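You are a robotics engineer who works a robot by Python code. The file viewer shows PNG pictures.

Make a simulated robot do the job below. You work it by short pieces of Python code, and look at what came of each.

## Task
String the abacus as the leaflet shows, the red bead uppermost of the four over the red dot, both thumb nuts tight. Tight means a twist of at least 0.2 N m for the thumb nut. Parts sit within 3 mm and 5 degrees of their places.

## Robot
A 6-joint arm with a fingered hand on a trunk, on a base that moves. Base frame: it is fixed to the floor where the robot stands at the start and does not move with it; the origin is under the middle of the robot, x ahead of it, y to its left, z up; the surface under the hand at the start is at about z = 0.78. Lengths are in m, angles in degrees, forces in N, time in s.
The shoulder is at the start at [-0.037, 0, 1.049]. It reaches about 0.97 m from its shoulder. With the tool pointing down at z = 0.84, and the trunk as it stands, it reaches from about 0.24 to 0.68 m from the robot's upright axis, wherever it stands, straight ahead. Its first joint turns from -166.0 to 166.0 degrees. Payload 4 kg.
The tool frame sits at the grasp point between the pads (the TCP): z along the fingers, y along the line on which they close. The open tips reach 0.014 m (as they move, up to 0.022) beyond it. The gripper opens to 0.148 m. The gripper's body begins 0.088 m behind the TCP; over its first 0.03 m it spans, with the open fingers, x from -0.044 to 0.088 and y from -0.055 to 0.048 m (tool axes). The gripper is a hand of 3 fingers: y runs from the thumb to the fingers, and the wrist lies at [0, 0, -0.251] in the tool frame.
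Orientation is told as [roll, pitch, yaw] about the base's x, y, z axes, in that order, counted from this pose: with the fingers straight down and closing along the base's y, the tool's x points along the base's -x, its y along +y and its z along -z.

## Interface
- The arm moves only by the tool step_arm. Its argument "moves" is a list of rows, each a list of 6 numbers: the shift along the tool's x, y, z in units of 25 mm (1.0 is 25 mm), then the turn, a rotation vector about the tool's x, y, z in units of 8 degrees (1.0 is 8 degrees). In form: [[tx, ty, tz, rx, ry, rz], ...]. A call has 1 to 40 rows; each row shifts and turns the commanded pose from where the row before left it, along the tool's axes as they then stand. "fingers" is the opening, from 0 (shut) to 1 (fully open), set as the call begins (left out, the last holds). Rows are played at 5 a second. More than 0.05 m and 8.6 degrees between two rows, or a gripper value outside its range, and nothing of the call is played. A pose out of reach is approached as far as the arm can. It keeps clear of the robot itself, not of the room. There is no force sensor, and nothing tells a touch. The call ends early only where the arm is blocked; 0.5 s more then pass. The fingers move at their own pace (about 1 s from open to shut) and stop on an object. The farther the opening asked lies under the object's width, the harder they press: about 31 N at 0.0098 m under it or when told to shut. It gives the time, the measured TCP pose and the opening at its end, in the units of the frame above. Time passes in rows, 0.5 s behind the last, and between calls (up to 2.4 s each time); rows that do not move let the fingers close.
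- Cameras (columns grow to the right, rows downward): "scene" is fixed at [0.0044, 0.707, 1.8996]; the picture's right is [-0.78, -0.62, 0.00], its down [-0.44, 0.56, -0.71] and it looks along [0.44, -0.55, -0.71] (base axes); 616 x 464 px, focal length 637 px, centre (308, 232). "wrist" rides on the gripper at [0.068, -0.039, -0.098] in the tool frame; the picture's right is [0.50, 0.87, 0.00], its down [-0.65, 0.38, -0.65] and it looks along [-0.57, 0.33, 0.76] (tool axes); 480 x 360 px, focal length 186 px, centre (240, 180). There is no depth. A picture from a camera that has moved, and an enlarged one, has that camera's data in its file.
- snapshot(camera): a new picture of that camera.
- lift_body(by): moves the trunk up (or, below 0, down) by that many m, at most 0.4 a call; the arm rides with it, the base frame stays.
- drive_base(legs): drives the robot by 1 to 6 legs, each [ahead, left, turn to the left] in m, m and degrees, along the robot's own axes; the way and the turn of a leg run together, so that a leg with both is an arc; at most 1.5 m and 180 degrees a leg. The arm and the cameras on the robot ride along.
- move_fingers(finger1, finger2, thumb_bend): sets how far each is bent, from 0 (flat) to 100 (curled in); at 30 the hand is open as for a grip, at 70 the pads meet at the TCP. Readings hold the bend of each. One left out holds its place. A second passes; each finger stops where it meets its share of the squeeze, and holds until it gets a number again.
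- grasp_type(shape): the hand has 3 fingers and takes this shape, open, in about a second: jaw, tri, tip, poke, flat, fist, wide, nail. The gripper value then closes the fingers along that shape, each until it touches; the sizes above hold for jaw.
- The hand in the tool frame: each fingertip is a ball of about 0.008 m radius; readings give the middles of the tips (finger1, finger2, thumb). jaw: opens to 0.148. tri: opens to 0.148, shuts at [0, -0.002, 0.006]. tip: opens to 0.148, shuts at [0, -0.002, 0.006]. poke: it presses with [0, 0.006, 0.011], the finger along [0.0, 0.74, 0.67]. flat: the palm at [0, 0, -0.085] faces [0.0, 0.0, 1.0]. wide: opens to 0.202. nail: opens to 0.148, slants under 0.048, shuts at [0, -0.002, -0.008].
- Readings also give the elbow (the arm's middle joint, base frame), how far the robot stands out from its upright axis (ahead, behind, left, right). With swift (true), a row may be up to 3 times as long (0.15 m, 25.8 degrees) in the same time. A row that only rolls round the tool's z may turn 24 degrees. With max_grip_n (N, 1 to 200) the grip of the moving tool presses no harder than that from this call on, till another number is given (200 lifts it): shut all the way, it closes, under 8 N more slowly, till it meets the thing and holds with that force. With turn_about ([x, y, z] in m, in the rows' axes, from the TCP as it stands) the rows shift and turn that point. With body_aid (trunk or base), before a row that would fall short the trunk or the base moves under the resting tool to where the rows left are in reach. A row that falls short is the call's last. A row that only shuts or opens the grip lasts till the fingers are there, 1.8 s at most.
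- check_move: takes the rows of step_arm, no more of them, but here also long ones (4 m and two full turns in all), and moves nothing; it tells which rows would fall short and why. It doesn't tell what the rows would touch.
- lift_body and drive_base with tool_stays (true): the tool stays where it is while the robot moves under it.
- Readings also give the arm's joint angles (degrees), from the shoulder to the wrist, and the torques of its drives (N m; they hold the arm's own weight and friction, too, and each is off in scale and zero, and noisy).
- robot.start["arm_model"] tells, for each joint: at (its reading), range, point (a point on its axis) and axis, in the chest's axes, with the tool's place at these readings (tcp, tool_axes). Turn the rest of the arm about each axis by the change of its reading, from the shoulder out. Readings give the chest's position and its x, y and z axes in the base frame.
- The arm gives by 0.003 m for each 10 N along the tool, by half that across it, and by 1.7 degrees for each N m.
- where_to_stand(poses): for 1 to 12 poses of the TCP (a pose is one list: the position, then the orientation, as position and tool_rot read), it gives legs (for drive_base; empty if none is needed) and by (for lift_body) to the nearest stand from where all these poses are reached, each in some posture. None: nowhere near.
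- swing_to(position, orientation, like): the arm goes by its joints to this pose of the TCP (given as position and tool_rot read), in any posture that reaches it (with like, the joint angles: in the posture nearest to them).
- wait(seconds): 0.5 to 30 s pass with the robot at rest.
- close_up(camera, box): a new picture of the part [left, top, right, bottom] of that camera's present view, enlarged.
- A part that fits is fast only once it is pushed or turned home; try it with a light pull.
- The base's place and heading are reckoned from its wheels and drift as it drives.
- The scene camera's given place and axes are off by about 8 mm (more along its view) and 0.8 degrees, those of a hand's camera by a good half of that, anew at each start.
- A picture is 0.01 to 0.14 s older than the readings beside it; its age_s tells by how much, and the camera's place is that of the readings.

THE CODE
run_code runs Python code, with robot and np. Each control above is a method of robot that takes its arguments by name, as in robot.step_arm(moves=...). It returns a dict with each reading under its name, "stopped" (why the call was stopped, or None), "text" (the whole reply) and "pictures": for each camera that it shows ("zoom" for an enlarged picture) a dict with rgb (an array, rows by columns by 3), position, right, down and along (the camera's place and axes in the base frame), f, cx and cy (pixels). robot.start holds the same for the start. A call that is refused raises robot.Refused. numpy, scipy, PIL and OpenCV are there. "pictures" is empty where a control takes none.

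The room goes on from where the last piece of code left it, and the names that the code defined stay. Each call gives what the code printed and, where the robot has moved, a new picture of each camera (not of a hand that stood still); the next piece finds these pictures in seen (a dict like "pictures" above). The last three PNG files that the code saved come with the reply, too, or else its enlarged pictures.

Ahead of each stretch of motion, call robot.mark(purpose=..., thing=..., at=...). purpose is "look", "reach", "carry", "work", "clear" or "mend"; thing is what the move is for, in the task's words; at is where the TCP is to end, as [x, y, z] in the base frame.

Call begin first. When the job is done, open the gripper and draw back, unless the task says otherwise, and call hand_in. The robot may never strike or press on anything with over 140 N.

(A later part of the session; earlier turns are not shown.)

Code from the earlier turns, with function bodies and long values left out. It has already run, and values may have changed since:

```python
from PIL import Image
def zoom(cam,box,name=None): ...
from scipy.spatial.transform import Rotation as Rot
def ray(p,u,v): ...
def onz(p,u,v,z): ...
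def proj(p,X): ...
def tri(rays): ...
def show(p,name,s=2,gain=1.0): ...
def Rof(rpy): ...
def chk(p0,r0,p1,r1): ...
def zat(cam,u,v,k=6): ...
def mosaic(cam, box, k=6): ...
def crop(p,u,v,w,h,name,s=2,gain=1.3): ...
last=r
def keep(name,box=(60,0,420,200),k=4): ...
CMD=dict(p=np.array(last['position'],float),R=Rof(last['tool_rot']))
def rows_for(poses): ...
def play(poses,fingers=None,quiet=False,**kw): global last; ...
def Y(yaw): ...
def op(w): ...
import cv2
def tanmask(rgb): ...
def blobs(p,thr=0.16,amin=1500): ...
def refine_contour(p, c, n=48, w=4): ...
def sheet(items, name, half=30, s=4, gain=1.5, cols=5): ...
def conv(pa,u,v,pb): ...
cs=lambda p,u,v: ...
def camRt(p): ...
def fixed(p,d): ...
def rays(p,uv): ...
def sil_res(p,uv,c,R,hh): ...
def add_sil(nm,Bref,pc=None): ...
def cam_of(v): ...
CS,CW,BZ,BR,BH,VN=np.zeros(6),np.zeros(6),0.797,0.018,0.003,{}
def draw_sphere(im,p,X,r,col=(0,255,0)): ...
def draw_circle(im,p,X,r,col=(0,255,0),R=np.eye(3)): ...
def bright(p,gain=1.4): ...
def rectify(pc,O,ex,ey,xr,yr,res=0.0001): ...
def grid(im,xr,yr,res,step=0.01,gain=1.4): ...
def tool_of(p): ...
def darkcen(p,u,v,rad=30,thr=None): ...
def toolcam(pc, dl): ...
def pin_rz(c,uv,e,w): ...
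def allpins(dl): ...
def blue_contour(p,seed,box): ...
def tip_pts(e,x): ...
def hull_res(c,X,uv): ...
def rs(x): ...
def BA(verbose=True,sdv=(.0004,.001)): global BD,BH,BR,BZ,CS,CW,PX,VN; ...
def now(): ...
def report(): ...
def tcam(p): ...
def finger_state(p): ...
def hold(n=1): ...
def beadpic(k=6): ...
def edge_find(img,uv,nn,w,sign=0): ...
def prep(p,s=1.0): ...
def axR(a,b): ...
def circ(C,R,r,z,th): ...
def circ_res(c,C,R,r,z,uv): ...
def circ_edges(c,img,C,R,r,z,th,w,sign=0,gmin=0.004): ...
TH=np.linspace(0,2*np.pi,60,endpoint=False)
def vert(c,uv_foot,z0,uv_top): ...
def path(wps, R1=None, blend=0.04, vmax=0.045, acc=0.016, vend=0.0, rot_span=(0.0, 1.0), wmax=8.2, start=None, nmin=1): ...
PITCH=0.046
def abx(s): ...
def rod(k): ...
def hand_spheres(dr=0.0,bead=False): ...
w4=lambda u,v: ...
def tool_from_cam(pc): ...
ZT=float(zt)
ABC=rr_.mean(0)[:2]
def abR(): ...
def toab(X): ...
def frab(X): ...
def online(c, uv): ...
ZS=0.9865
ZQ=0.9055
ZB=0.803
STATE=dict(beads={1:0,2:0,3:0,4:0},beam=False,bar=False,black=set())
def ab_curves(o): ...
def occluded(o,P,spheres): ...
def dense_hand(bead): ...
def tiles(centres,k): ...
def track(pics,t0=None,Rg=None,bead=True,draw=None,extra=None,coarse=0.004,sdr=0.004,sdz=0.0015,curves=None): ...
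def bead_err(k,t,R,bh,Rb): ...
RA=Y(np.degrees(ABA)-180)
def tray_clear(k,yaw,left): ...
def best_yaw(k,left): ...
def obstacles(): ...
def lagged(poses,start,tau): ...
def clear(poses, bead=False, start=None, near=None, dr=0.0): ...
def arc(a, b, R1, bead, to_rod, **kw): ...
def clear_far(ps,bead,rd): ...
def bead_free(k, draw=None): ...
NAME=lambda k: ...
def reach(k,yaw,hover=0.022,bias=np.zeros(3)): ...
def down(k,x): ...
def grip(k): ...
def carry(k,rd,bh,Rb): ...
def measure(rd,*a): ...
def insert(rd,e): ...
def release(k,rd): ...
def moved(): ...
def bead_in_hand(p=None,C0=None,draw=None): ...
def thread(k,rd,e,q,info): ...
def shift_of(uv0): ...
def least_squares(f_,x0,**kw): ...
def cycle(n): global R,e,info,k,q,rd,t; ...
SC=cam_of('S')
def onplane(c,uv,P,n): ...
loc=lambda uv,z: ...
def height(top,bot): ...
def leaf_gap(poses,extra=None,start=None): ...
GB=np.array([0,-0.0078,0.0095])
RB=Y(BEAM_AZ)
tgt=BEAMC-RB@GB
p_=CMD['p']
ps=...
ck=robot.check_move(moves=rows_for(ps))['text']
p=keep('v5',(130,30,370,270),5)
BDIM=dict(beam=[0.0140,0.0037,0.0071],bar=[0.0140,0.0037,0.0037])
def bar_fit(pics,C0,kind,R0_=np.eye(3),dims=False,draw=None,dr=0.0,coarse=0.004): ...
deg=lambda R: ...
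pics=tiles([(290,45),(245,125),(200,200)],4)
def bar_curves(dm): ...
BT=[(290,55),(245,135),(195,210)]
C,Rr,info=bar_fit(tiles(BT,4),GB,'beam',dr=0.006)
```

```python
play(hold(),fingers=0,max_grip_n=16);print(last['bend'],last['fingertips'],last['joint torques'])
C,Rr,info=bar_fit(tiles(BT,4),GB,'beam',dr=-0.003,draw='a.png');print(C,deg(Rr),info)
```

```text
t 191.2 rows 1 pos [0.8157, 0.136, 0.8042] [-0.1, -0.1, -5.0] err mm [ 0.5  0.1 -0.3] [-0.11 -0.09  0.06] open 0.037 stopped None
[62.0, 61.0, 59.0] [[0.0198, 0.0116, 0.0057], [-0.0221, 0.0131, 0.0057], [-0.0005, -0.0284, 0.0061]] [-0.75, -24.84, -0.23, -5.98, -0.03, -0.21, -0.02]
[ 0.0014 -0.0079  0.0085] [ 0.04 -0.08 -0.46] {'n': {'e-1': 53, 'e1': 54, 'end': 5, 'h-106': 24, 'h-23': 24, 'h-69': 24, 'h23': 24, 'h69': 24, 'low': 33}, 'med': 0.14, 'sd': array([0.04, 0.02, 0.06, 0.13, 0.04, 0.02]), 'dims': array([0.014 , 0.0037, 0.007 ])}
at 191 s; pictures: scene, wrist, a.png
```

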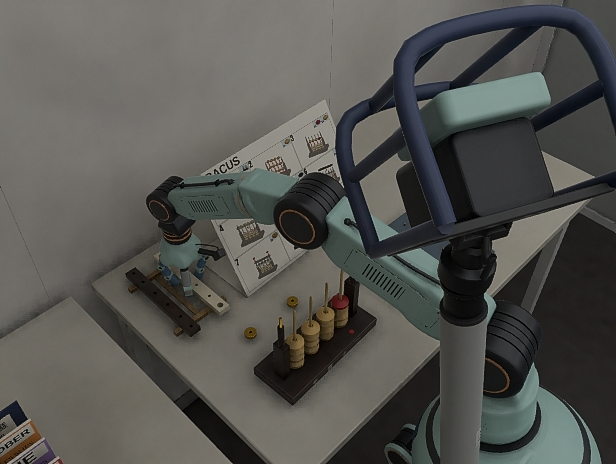

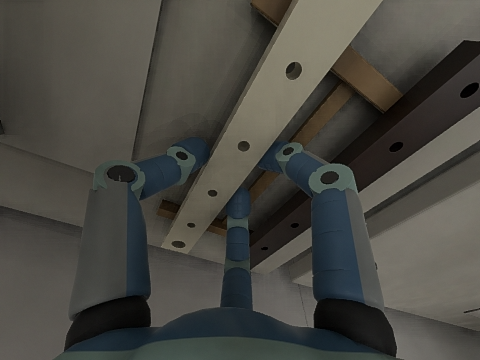

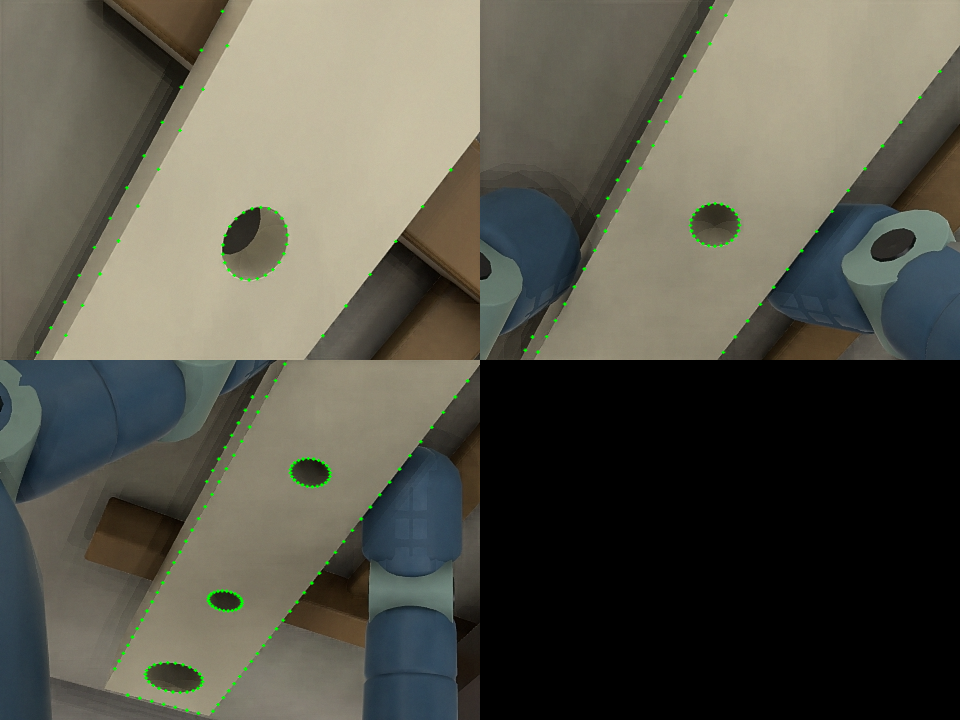

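```python
def bar_spheres(C): return np.array([[C[0]+x_,C[1]+y_,C[2],0.009] for x_ in np.linspace(-.114,.114,24) for y_ in(-.007,.007)])
def clear2(poses,S,start=None):
    best=(9,)
    for tau in(0,0.16):
        X,Rs=lagged(poses,start or (CMD['p'],CMD['R']),tau);W=np.array([p+S[:,:3]@R.T for p,R in zip(X,Rs)])
        for xy,zt_,r_,nm in obstacles():
            dd=np.hypot(np.maximum(np.linalg.norm(W[...,:2]-xy,axis=2)-r_,0),np.maximum(W[...,2]-zt_,0))-S[:,3]
            if dd.min()<best[0]: best=(round(float(dd.min()),4),nm,tau,np.round(X[dd.min(1).argmin()],3))
    return best
def bar_goal(C,Rr,zbot):
    # tool pose that holds the bar level and square over the rods, its underside at zbot
    Rt=RA@Rr.T;return np.r_[ABC,zbot+0.007]-Rt@C,Rt
hv,Rt=bar_goal(C,Rr,ZS+0.012);p_=CMD['p']
ps=path([p_+[0,0.004,0.06],[0.70,0.175,1.0],[0.56,0.11,1.045],hv],Rt,blend=[(0.04,0.05),0.07,0.06],rot_span=(0.3,0.92),acc=(0.012,0.008),vmax=0.04,wmax=7.5)
S_=np.vstack([bar_spheres(C),hand_spheres()]);print(len(ps),clear2(ps,S_),leaf_gap(ps,bar_spheres(C)));ck=robot.check_move(moves=rows_for(ps))['text'];print(ck.split('\n')[0])
assert ck.startswith('every') and clear2(ps,S_)[0]>0.008 and leaf_gap(ps,bar_spheres(C))[0]>0.015
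robot.mark(purpose='carry',thing='light beam onto the rods and posts',at=list(map(float,bar_goal(C,Rr,ZQ)[0])))
play(ps);print(last['bend'])
C,Rr,info=bar_fit(tiles(BT,4),C,'beam',dr=-0.003);print(C,deg(Rr),info)
p=keep('v6',(110,0,370,260),4);show(p,'a.png',1,1.4)
p=mosaic('scene',[255,225,385,345],6);show(p,'b.png',1,1.5)
```

```text
25 (0.0102, 'stud', 0, array([0.49 , 0.076, 1.014])) (0.0107, 18, array([0.787, 0.148, 0.895]))
every row is in reach
Traceback (most recent call last):
  File "code53", line 17, in <module>
    assert ck.startswith('every') and clear2(ps,S_)[0]>0.008 and leaf_gap(ps,bar_spheres(C))[0]>0.015
           ^^^^^^^^^^^^^^^^^^^^^^^^^^^^^^^^^^^^^^^^^^^^^^^^^^^^^^^^^^^^^^^^^^^^^^^^^^^^^^^^^^^^^^^^^^
AssertionError
at 191 s; pictures: scene, wrist
```

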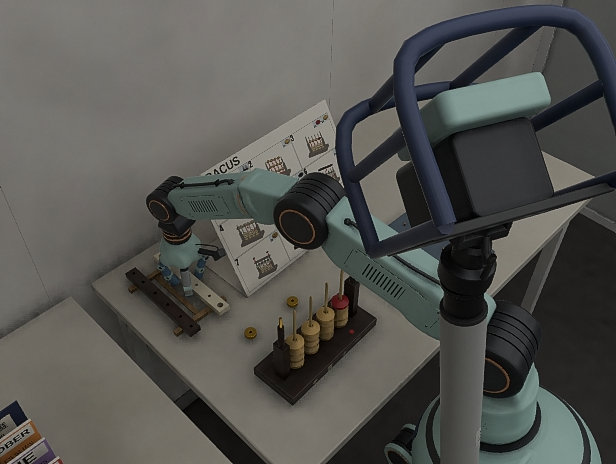

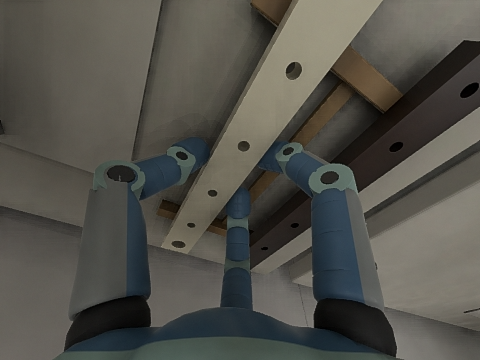

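```python
ps=path([p_+[0,0.002,0.035],[0.775,0.175,0.915],[0.64,0.16,1.025],hv+[0.03,0.01,0.022],hv],Rt,blend=[(0.018,0.03),0.06,0.07,0.03],rot_span=(0.28,0.94),acc=(0.012,0.008),vmax=0.045,wmax=8.0)
print(len(ps),clear2(ps,S_),leaf_gap(ps,bar_spheres(C)));ck=robot.check_move(moves=rows_for(ps))['text'];print(ck.split('\n')[0])
assert ck.startswith('every') and clear2(ps,S_)[0]>0.008 and leaf_gap(ps,bar_spheres(C))[0]>0.015
robot.mark(purpose='carry',thing='light beam onto the rods and posts',at=list(map(float,bar_goal(C,Rr,ZQ)[0])))
play(ps);print(last['bend'])
C,Rr,info=bar_fit(tiles(BT,4),C,'beam',dr=-0.003);print(C,deg(Rr),info)
p=keep('v6',(110,0,370,260),4);show(p,'a.png',1,1.4)
p=mosaic('scene',[255,225,385,345],6);show(p,'b.png',1,1.5)
```

```text
22 (0.0102, 'stud', 0, array([0.49 , 0.076, 1.014])) (0.0228, 18, array([0.788, 0.16 , 0.887]))
every row is in reach
t 196.1 rows 22 pos [0.49, 0.075, 1.0115] [0.0, 0.0, -92.9] err mm [ 0.4 -1.  -2.5] [-0.08  0.04  0.05] open 0.0329 stopped None
[71.0, 70.0, 59.0]
[ 0.001  -0.0081  0.0066] [-7.01 -0.4   0.51] {'n': {'e-1': 19, 'e1': 51, 'end': 4, 'h-106': 24, 'h-23': 24, 'h-69': 24, 'h23': 24, 'h69': 24, 'low': 32}, 'med': 0.2, 'sd': array([0.03, 0.02, 0.06, 0.14, 0.04, 0.02]), 'dims': array([0.014 , 0.0037, 0.007 ])}
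at 196 s; pictures: scene, wrist, a.png, b.png
```

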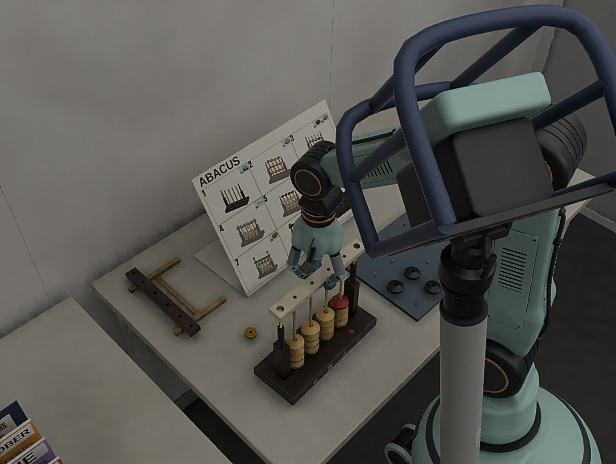

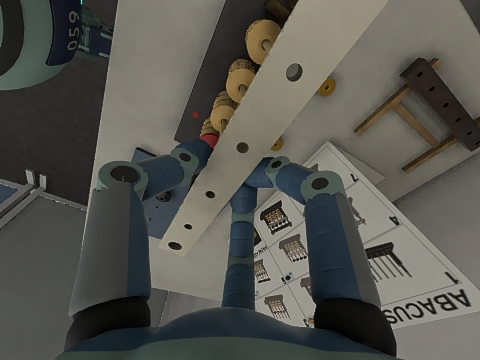

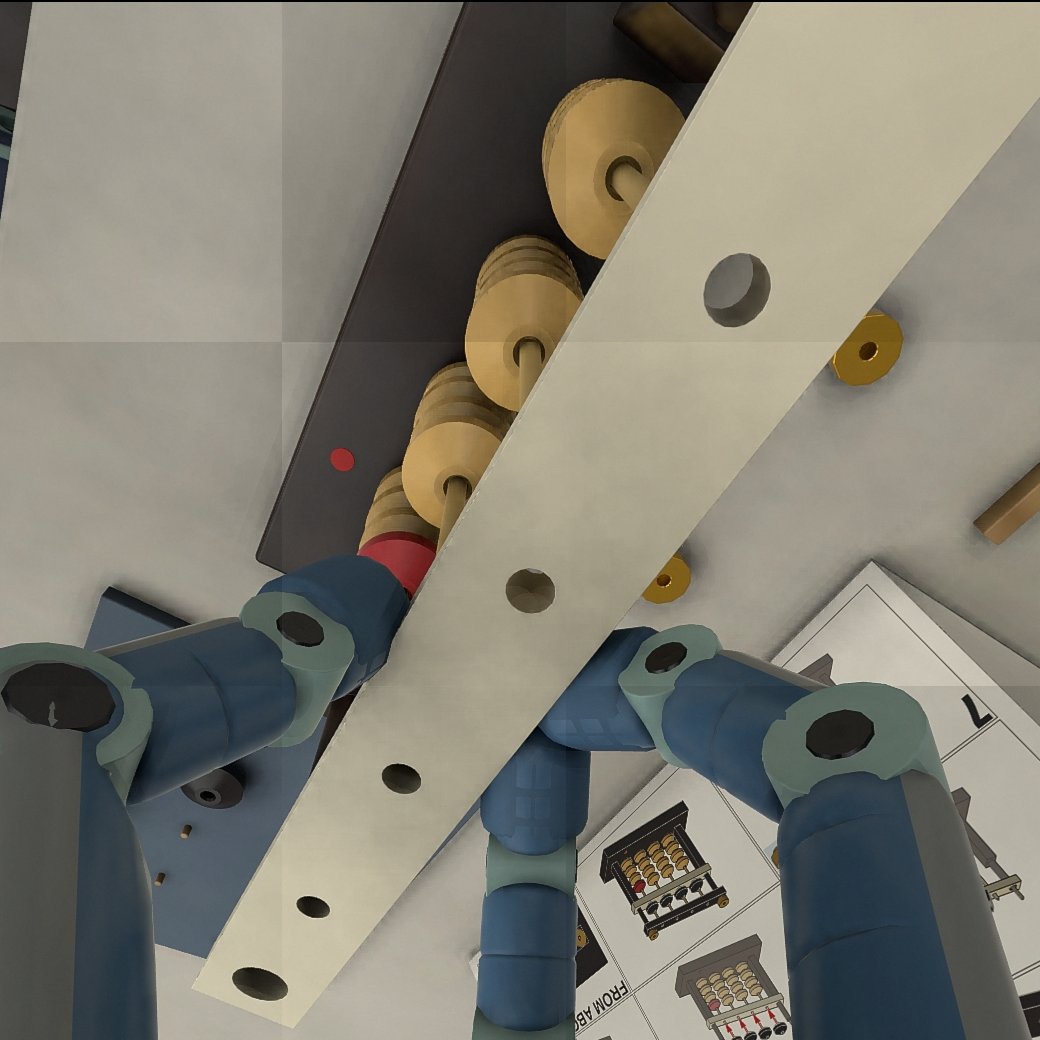

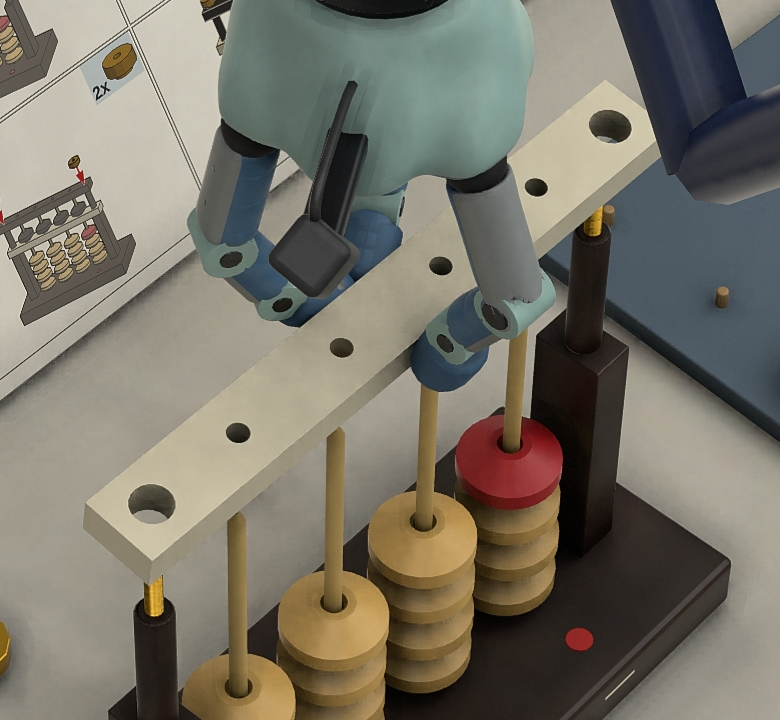

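```python
NUTS={'nutL':True,'nutR':True}
def ab_curves2(o):
    P,T,K=ab_curves(o);P,T,K=list(P),list(T),list(K)
    for nm,on in NUTS.items():
        if on:
            c=toab(PX[nm])
            for a in np.linspace(0,2*np.pi,14,endpoint=False): P.append(c+0.003*np.array([np.cos(a),np.sin(a),0]));T.append([-np.sin(a),np.cos(a),0]);K.append('nut')
    for k_ in(1,2,3,4):   # the rods' edges right above the top beads are kept; drop what beads hide
        pass
    P,T,K=np.array(P),np.array(T,float),np.array(K)
    B=np.array([[.011*np.cos(a),(2.5-k_)*PITCH+.011*np.sin(a),ZB+.01+.02*j,.009] for k_ in(1,2,3,4) for j in range(4) for a in np.arange(8)*np.pi/4])
    keep_=~occluded(o,P,B)|np.char.startswith(K,'rod');return P[keep_],T[keep_],K[keep_]
def bar_mask(C,Rr): return np.array([[*(C+Rr@[x_,y_,z_]),0.0062] for x_ in np.linspace(-.118,.118,48) for y_ in(-.0105,0,.0105) for z_ in(-.003,.003)])
def scene_bar(Cw,Rw,kind,name=None):
    # residuals of the bar's holes in the scene picture, mm across (right) and along (down) the view
    p=mosaic('scene',[258,228,378,345],6);c=fixed(p,CS);img=prep(p);out={};im=bright(p,1.6)
    for xh in(106,69,23,-23,-69,-106):
        r_=BDIM[kind][2 if abs(xh)>100 else 1];ctr=Cw+Rw@[xh/1000,0,-.007];x=np.zeros(2);draw_circle(im,c,ctr,r_,R=Rw)
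        try:
            for w in(7,4,2.5):
                cc=ctr+c['right']*x[0]+c['down']*x[1];e=circ_edges(c,img,cc,Rw,r_,0,TH,w,gmin=0.02)
                s=least_squares(lambda x:circ_res(c,ctr+c['right']*x[0]+c['down']*x[1],Rw,r_,0,e),x,x_scale=.001,loss='cauchy');x=s.x
            if (np.abs(s.fun)<1).sum()>35: out[xh]=np.round(x*1000,2)
        except Exception as ex: pass
    if name: Image.fromarray(im).resize((im.shape[1]*3//2,im.shape[0]*3//2),Image.LANCZOS).save(name)
    return out
JT=[(235,42),(195,120),(330,85),(275,150)]
def bar_state(kind,C,Rr,t0=None,R0_=None,scene=True):
    C,Rr,i1=bar_fit(tiles(BT,4),C,kind,R0_=Rr,dr=-0.006,coarse=0.002)
    t,R,i2=track(tiles(JT,4),t0=t0,Rg=R0_,bead=False,extra=bar_mask(C,Rr),curves=ab_curves2,draw='a.png',sdr=0.003)
    Cw,Rw=t+R@C,R@Rr;ca=toab(Cw);er=deg(abR().T@Rw@RA.T@abR())
    print('in hand',np.round(C*1000,1),deg(Rr),'med',i1['med'],'| tool-cmd',np.round((t-CMD['p'])*1000,1),deg(R@CMD['R'].T),i2)
    print('bar vs abacus: back,left mm',np.round(ca[:2]*1000,2),'underside z',round(ca[2]-.007,4),'turn about back,left,up',er)
    if scene: print('scene residuals',scene_bar(Cw,Rw,kind,'b.png'))
    return C,Rr,t,R
C,Rr,t,R=bar_state('beam',C,Rr)
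```

```text
in hand [ 1.  -8.1  6.6] [-7.01 -0.41  0.51] med 0.19 | tool-cmd [-0.6  0.3 -1.4] [ 0.01 -0.07  0.12] {'n': {'base': 24, 'dot': 15, 'nut': 14, 'rod1': 4, 'rod2': 5, 'rod3': 2}, 'med': 0.27, 'sd': array([0.3 , 0.22, 0.4 ])}
bar vs abacus: back,left mm [-0.78 -0.19] underside z 0.999 turn about back,left,up [-0.33 -7.11 -0.86]
scene residuals {106: array([0.28, 0.4 ]), 69: array([0.24, 0.35]), 23: array([0.23, 0.31]), -23: array([0.18, 0.26]), -69: array([0.16, 0.22]), -106: array([0.13, 0.22])}
at 196 s; pictures: a.png, b.png
```

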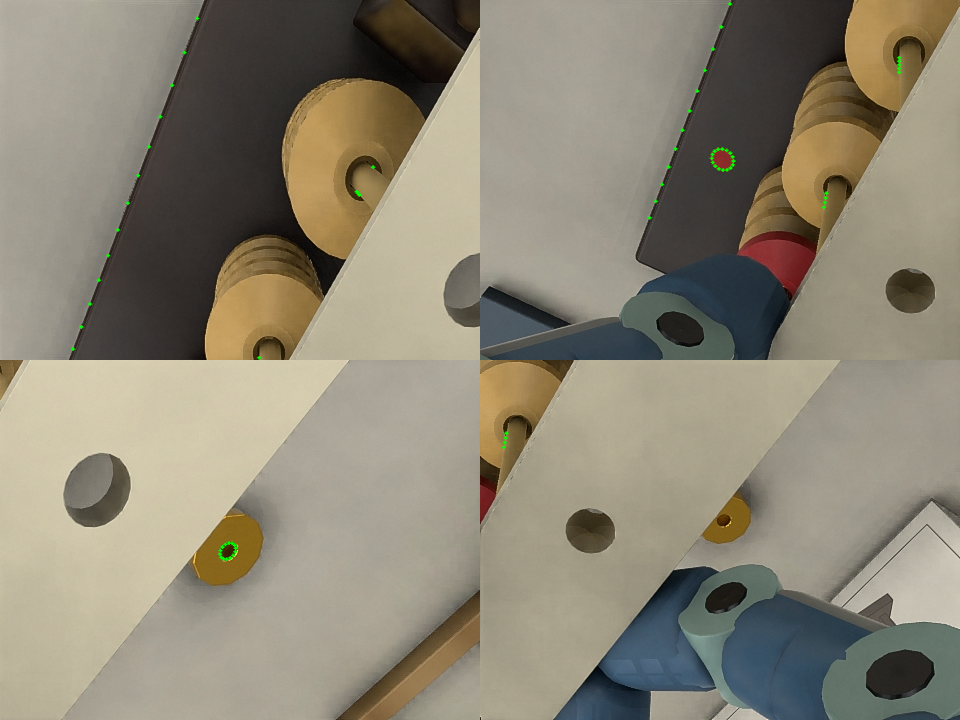

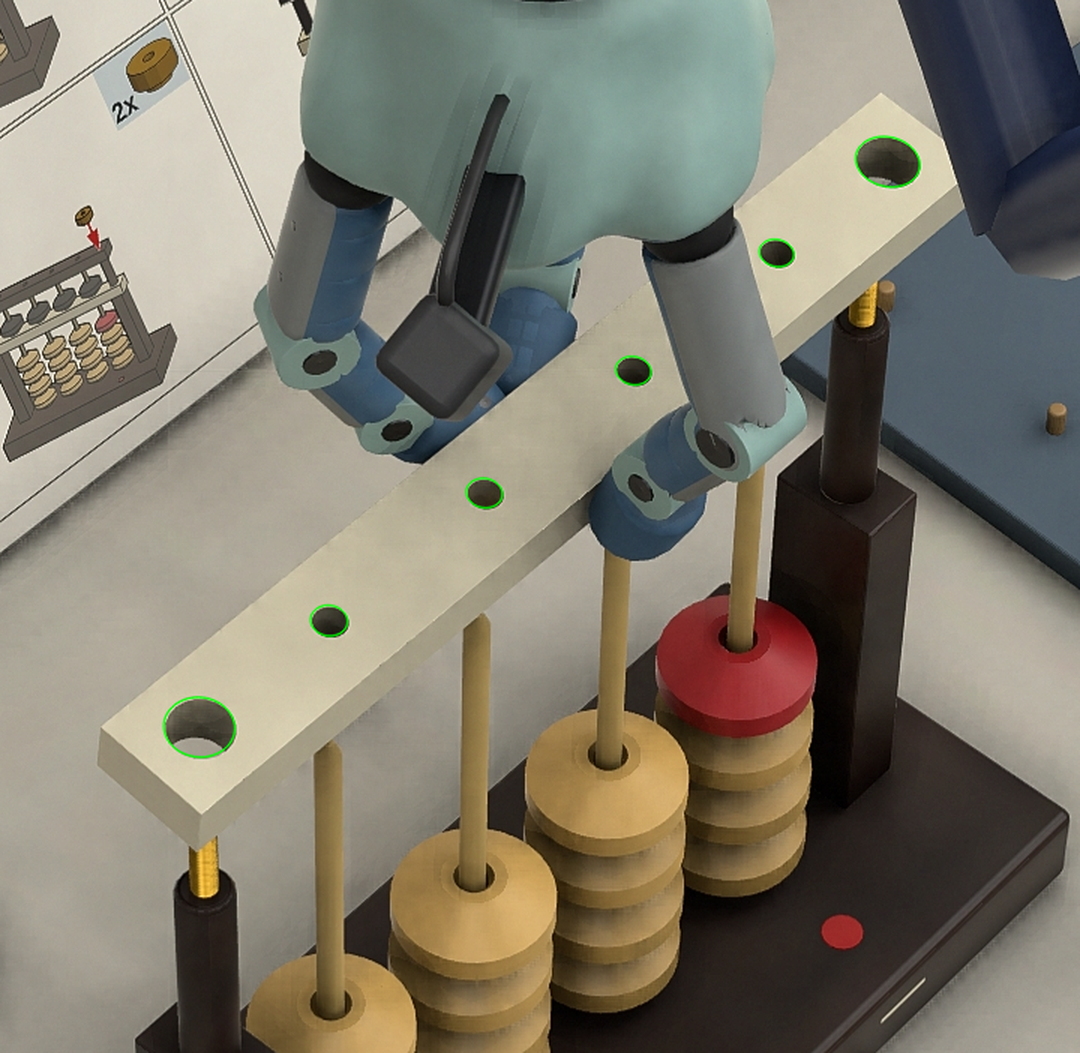

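```python
def bar_cmd(C,Rr,t,R,zbot,gain=1.0,rg=1.0):
    Cw,Rw=t+R@C,R@Rr;dR=Rot.from_rotvec(Rot.from_matrix(RA@Rw.T).as_rotvec()*rg).as_matrix();R1=dR@CMD['R']
    d=np.r_[ABC,zbot+0.007]-Cw;d[:2]*=gain
    return CMD['p']+CMD['R']@C+d-R1@C,R1
p1,R1=bar_cmd(C,Rr,t,R,ZT+0.003)
ps=path([p1+[0,0,0.016],p1],R1,blend=0.004,rot_span=(0,0.35),acc=0.005,wmax=3.0)
print(len(ps),robot.check_move(moves=rows_for(ps))['text'].split('\n')[0])
play(ps);print(last['bend'])
C,Rr,t,R=bar_state('beam',C,Rr)
```

```text
6 every row is in reach
t 197.7 rows 6 pos [0.4903, 0.0752, 0.9898] [-7.0, 0.6, -92.2] err mm [-0.8 -1.  -0.8] [ 0.18 -0.08 -0.08] open 0.0329 stopped None
[71.0, 70.0, 59.0]
in hand [ 1.  -8.1  6.7] [-7.01 -0.46  0.54] med 0.18 | tool-cmd [-0.3  0.8  0.2] [ 0.01 -0.    0.03] {'n': {'base': 23, 'dot': 9, 'nut': 14}, 'med': 0.26, 'sd': array([0.31, 0.4 , 0.36])}
bar vs abacus: back,left mm [0.31 0.54] underside z 0.9782 turn about back,left,up [-0.06  0.07 -0.11]
scene residuals {106: array([0.68, 0.26]), 69: array([0.67, 0.38]), 23: array([0.68, 0.5 ]), -23: array([0.65, 0.62]), -69: array([0.62, 0.72]), -106: array([0.61, 0.83])}
at 198 s; pictures: scene, wrist, a.png, b.png
```

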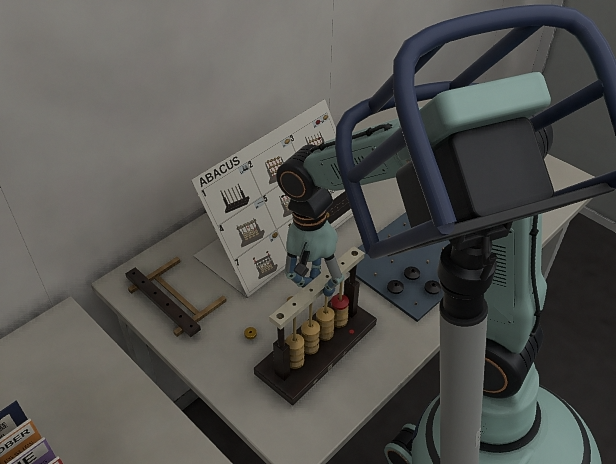

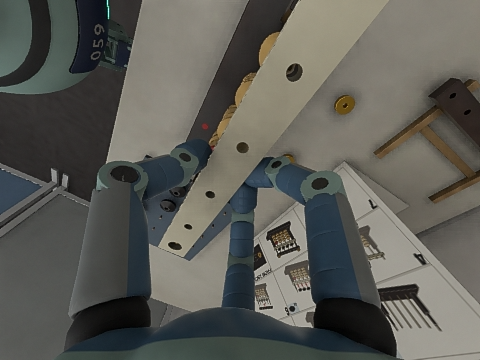

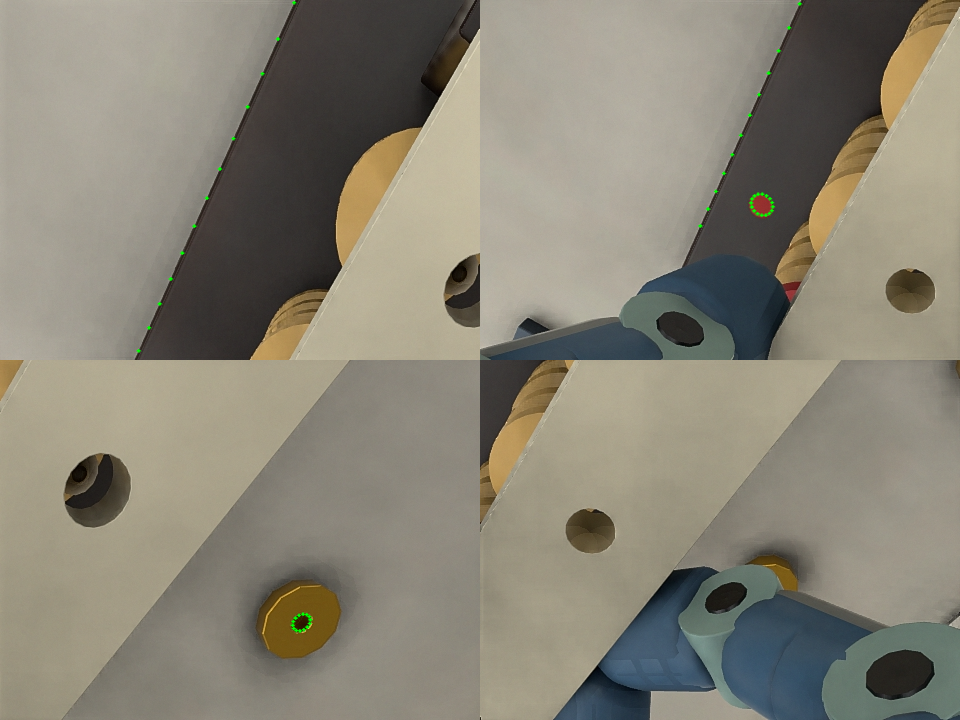

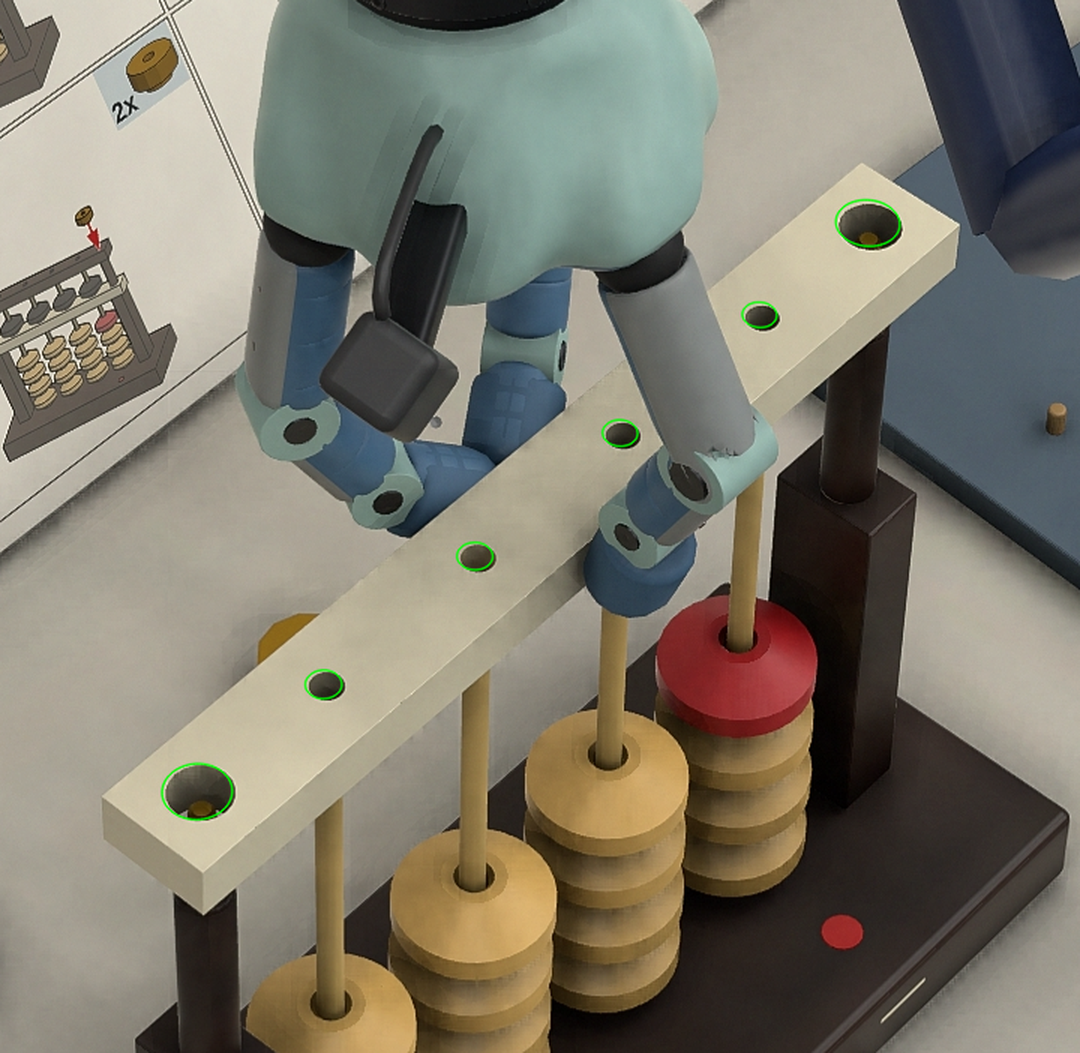

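```python
def bar_state(kind,C,Rr,t0=None,R0_=None):
    C,Rr,i1=bar_fit(tiles(BT,4),C,kind,R0_=Rr,dr=-0.006,coarse=0.002)
    t,R,i2=track(tiles(JT,4),t0=t0,Rg=R0_,bead=False,extra=bar_mask(C,Rr),curves=ab_curves2,draw='a.png',sdr=0.003)
    sr=scene_bar(t+R@C,R@Rr,kind,'b.png')
    if len(sr)>=2:
        xs=np.array(list(sr));m=np.polyfit(xs,np.array(list(sr.values())),1)[1]/1000;Hm=np.array([SC['right'],SC['down']]);P=np.diag([.0004,.0004,.0008])**2
        t=t+P@Hm.T@np.linalg.solve(Hm@P@Hm.T+np.eye(2)*1e-8,m)
    Cw,Rw=t+R@C,R@Rr;ca=toab(Cw);er=deg(abR().T@Rw@RA.T@abR())
    print('in hand',np.round(C*1000,1),deg(Rr),'med',i1['med'],'| tool-cmd',np.round((t-CMD['p'])*1000,1),deg(R@CMD['R'].T),i2['n'],i2['med'])
    print('bar vs abacus: back,left mm',np.round(ca[:2]*1000,2),'underside z',round(ca[2]-.007,4),'turn about back,left,up',er,'\nscene',sr,last['joint torques'])
    return C,Rr,t,R
C,Rr,t,R=bar_state('beam',C,Rr)
p1,R1=bar_cmd(C,Rr,t,R,0.951,gain=0.7,rg=0.7)
play(path([p1],R1,acc=0.004,vmax=0.007,rot_span=(0,0.3)))
C,Rr,t,R=bar_state('beam',C,Rr);print(moved())
```

```text
in hand [ 1.  -8.1  6.7] [-7.01 -0.46  0.54] med 0.18 | tool-cmd [-0.9  0.6 -0.3] [ 0.02 -0.01  0.02] {'base': 23, 'dot': 10, 'nut': 14} 0.26
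bar vs abacus: back,left mm [-0.29  0.29] underside z 0.9777 turn about back,left,up [-0.06  0.06 -0.13] 
scene {106: array([0.73, 0.17]), 69: array([0.72, 0.29]), 23: array([0.71, 0.4 ]), -23: array([0.67, 0.51]), -69: array([0.64, 0.61]), -106: array([0.62, 0.71])} [0.02, -10.62, -0.16, -5.75, 0.16, 0.0, -0.05]
t 199.3 rows 6 pos [0.491, 0.0748, 0.9619] [-7.0, 0.6, -92.2] err mm [-0.3 -1.2 -2. ] [ 0.14 -0.04 -0.16] open 0.0333 stopped None
in hand [ 0.9 -8.1  6.6] [-7.29 -0.17  0.47] med 0.23 | tool-cmd [-1.1  0.7 -0.1] [-0.07  0.07 -0.01] {'base': 21, 'dot': 9, 'nut': 12, 'rod1': 6, 'rod2': 4} 0.16
bar vs abacus: back,left mm [-0.4   0.13] underside z 0.9513 turn about back,left,up [ 0.18 -0.18 -0.02] 
scene {106: array([0.86, 0.08]), 69: array([0.86, 0.24]), 23: array([0.91, 0.39]), -23: array([0.87, 0.61]), -69: array([0.89, 0.77]), -106: array([0.92, 0.83])} [-0.74, -10.47, -0.24, -5.11, 0.08, 0.03, -0.03]
[(0, 0, 1.0), (0, 0, 1.0), (0, 0, 1.0), (0, 0, 0.99)]
at 199 s; pictures: scene, wrist, a.png, b.png
```

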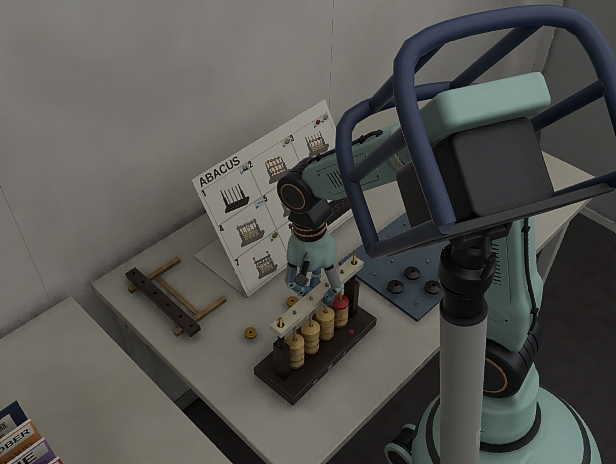

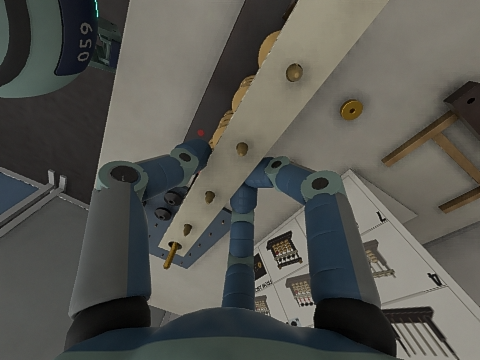

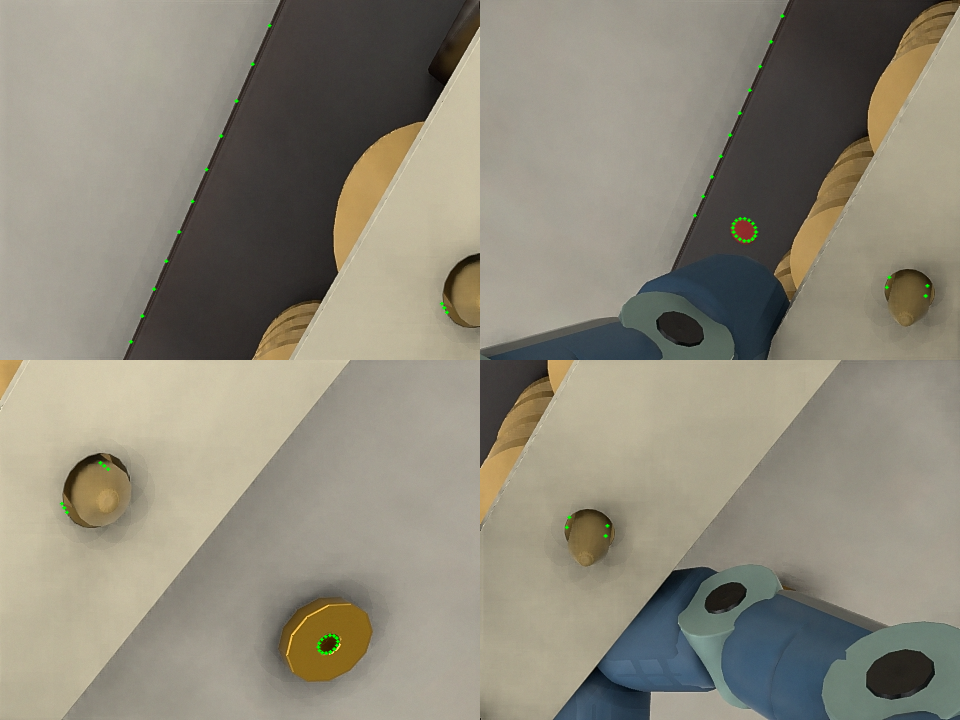

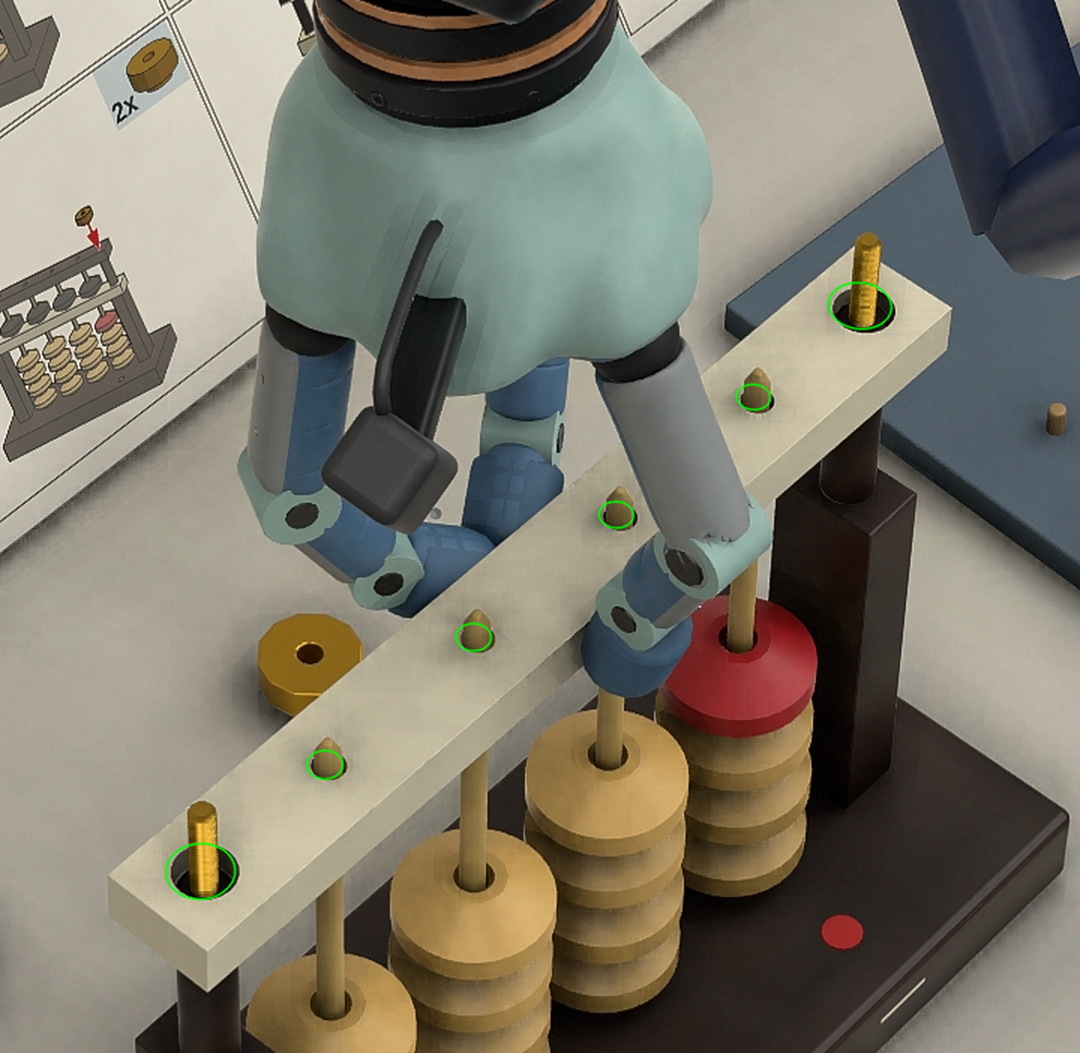

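```python
p1,R1=bar_cmd(C,Rr,t,R,ZQ+0.0002,gain=0.5,rg=0.3)
play(path([p1],R1,acc=0.005,vmax=0.011))
STATE['beam']=True
C,Rr,t,R=bar_state('beam',C,Rr);print(moved())
```

```text
t 200.9 rows 7 pos [0.4901, 0.0747, 0.9172] [-7.0, 0.5, -92.2] err mm [-1.4 -1.2 -1.1] [ 0.1  -0.09 -0.17] open 0.0334 stopped None
in hand [ 1.  -8.2  6.5] [-7.54 -0.61  0.38] med 0.12 | tool-cmd [-1.1  0.  -0.5] [ 0.25 -0.12 -0.02] {'base': 18, 'nut': 10, 'rod1': 56, 'rod2': 57} 0.26
bar vs abacus: back,left mm [-0.17 -0.44] underside z 0.9054 turn about back,left,up [ 0.03 -0.56  0.09] 
scene {106: array([0.02, 0.14]), 69: array([0.05, 0.27]), 23: array([0.05, 0.28]), -23: array([0.06, 0.33]), -69: array([0.11, 0.33]), -106: array([0.15, 0.34])} [-1.41, -11.5, -0.15, -4.97, 0.09, -0.06, -0.02]
[(0, 0, 1.0), (0, 0, 1.0), (0, 0, 1.0), (0, 0, 0.99)]
at 201 s; pictures: scene, wrist, a.png, b.png
```

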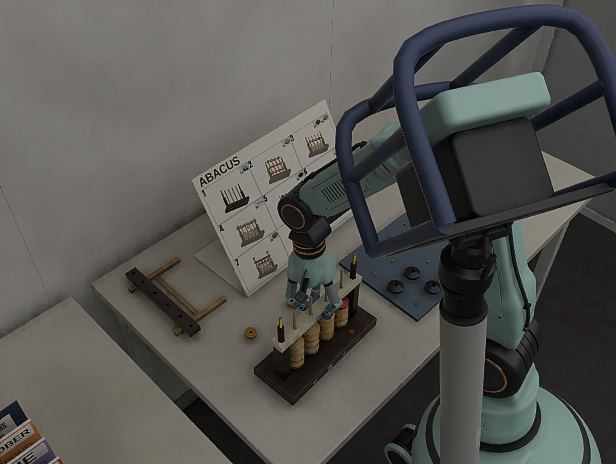

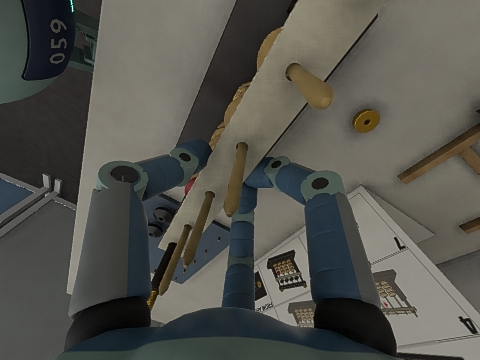

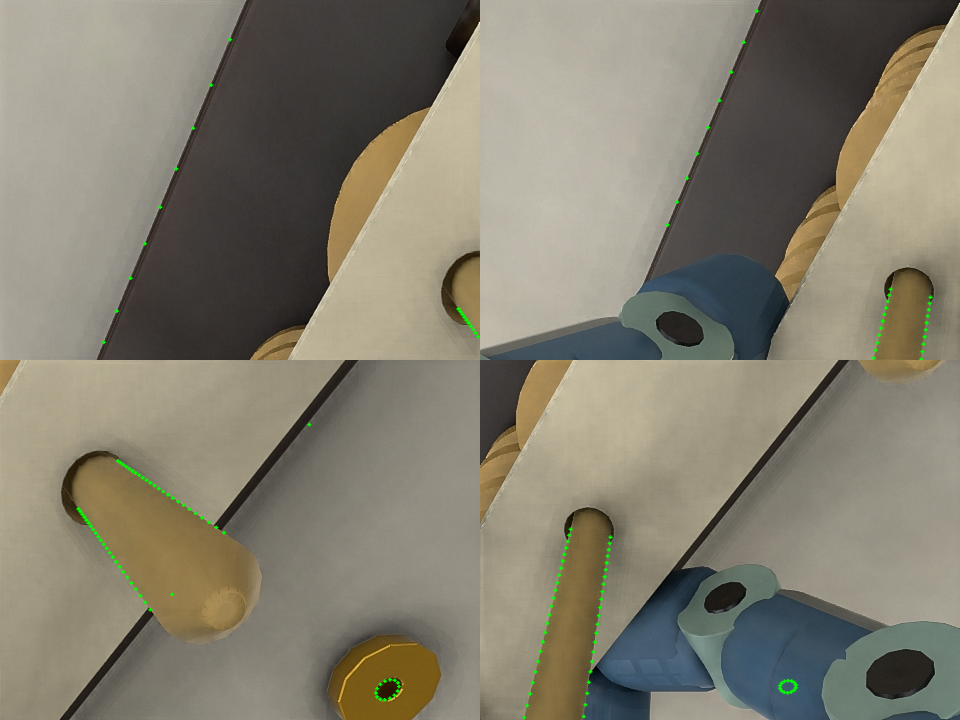

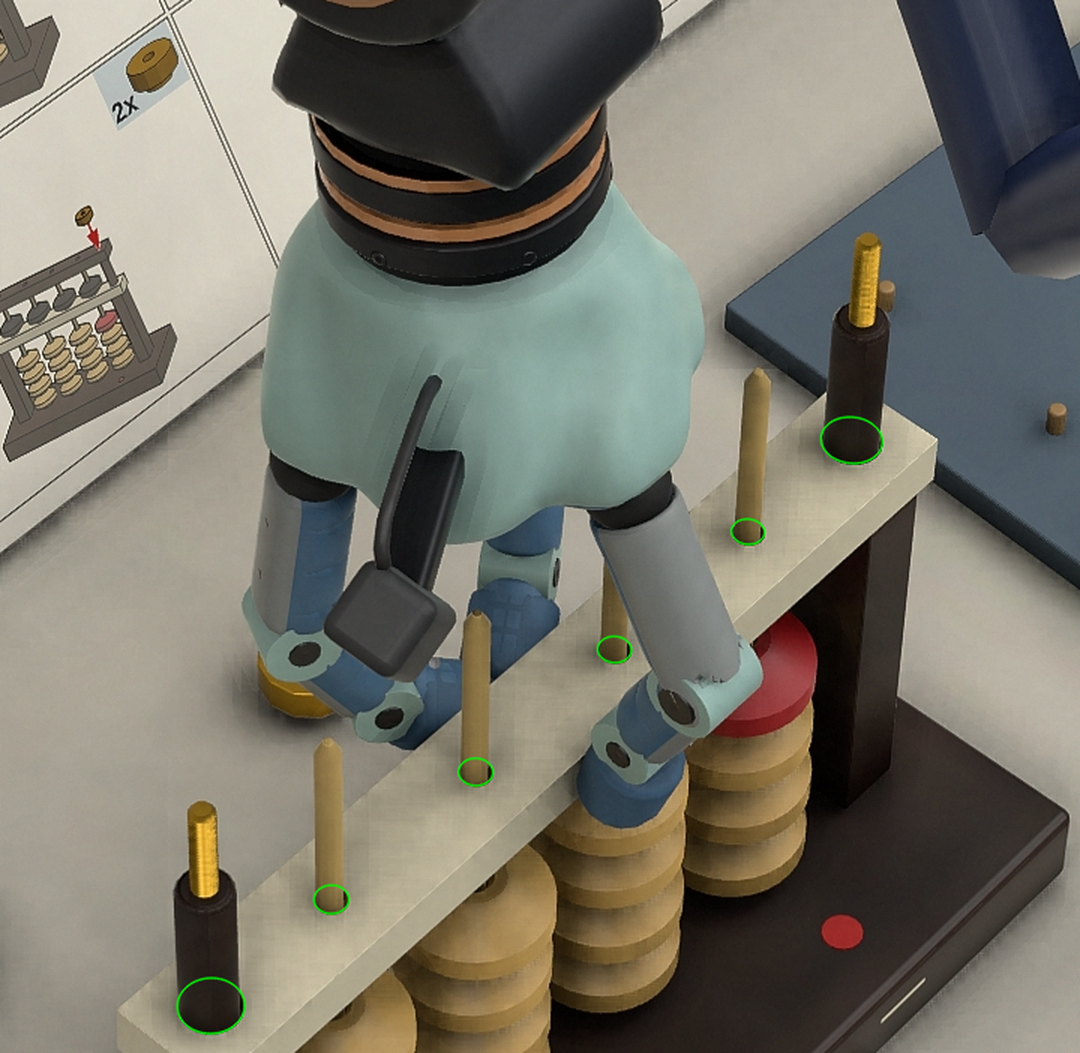

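```python
robot.mark(purpose='clear',thing='light beam',at=list(map(float,CMD['p'])))
play(hold(),fingers=op(0.052));print(last['bend'],last['fingertips'])
C2,Rr2,i1=bar_fit(tiles(BT,4),C,'beam',R0_=Rr,dr=0.003,coarse=0.002,draw='c.png');print(C2,deg(Rr2))
```

```text
t 202.1 rows 1 pos [0.4901, 0.0749, 0.9173] [-7.0, 0.6, -92.2] err mm [-1.4 -1.  -1. ] [ 0.2  -0.1  -0.17] open 0.0537 stopped None
[56.0, 56.0, 55.0] [[0.0299, 0.0165, 0.0051], [-0.0288, 0.0176, 0.0041], [0.0, -0.0344, 0.0063]]
[ 0.001  -0.0088  0.0066] [-6.95 -0.66  0.43]
at 202 s; pictures: scene, wrist, c.png
```

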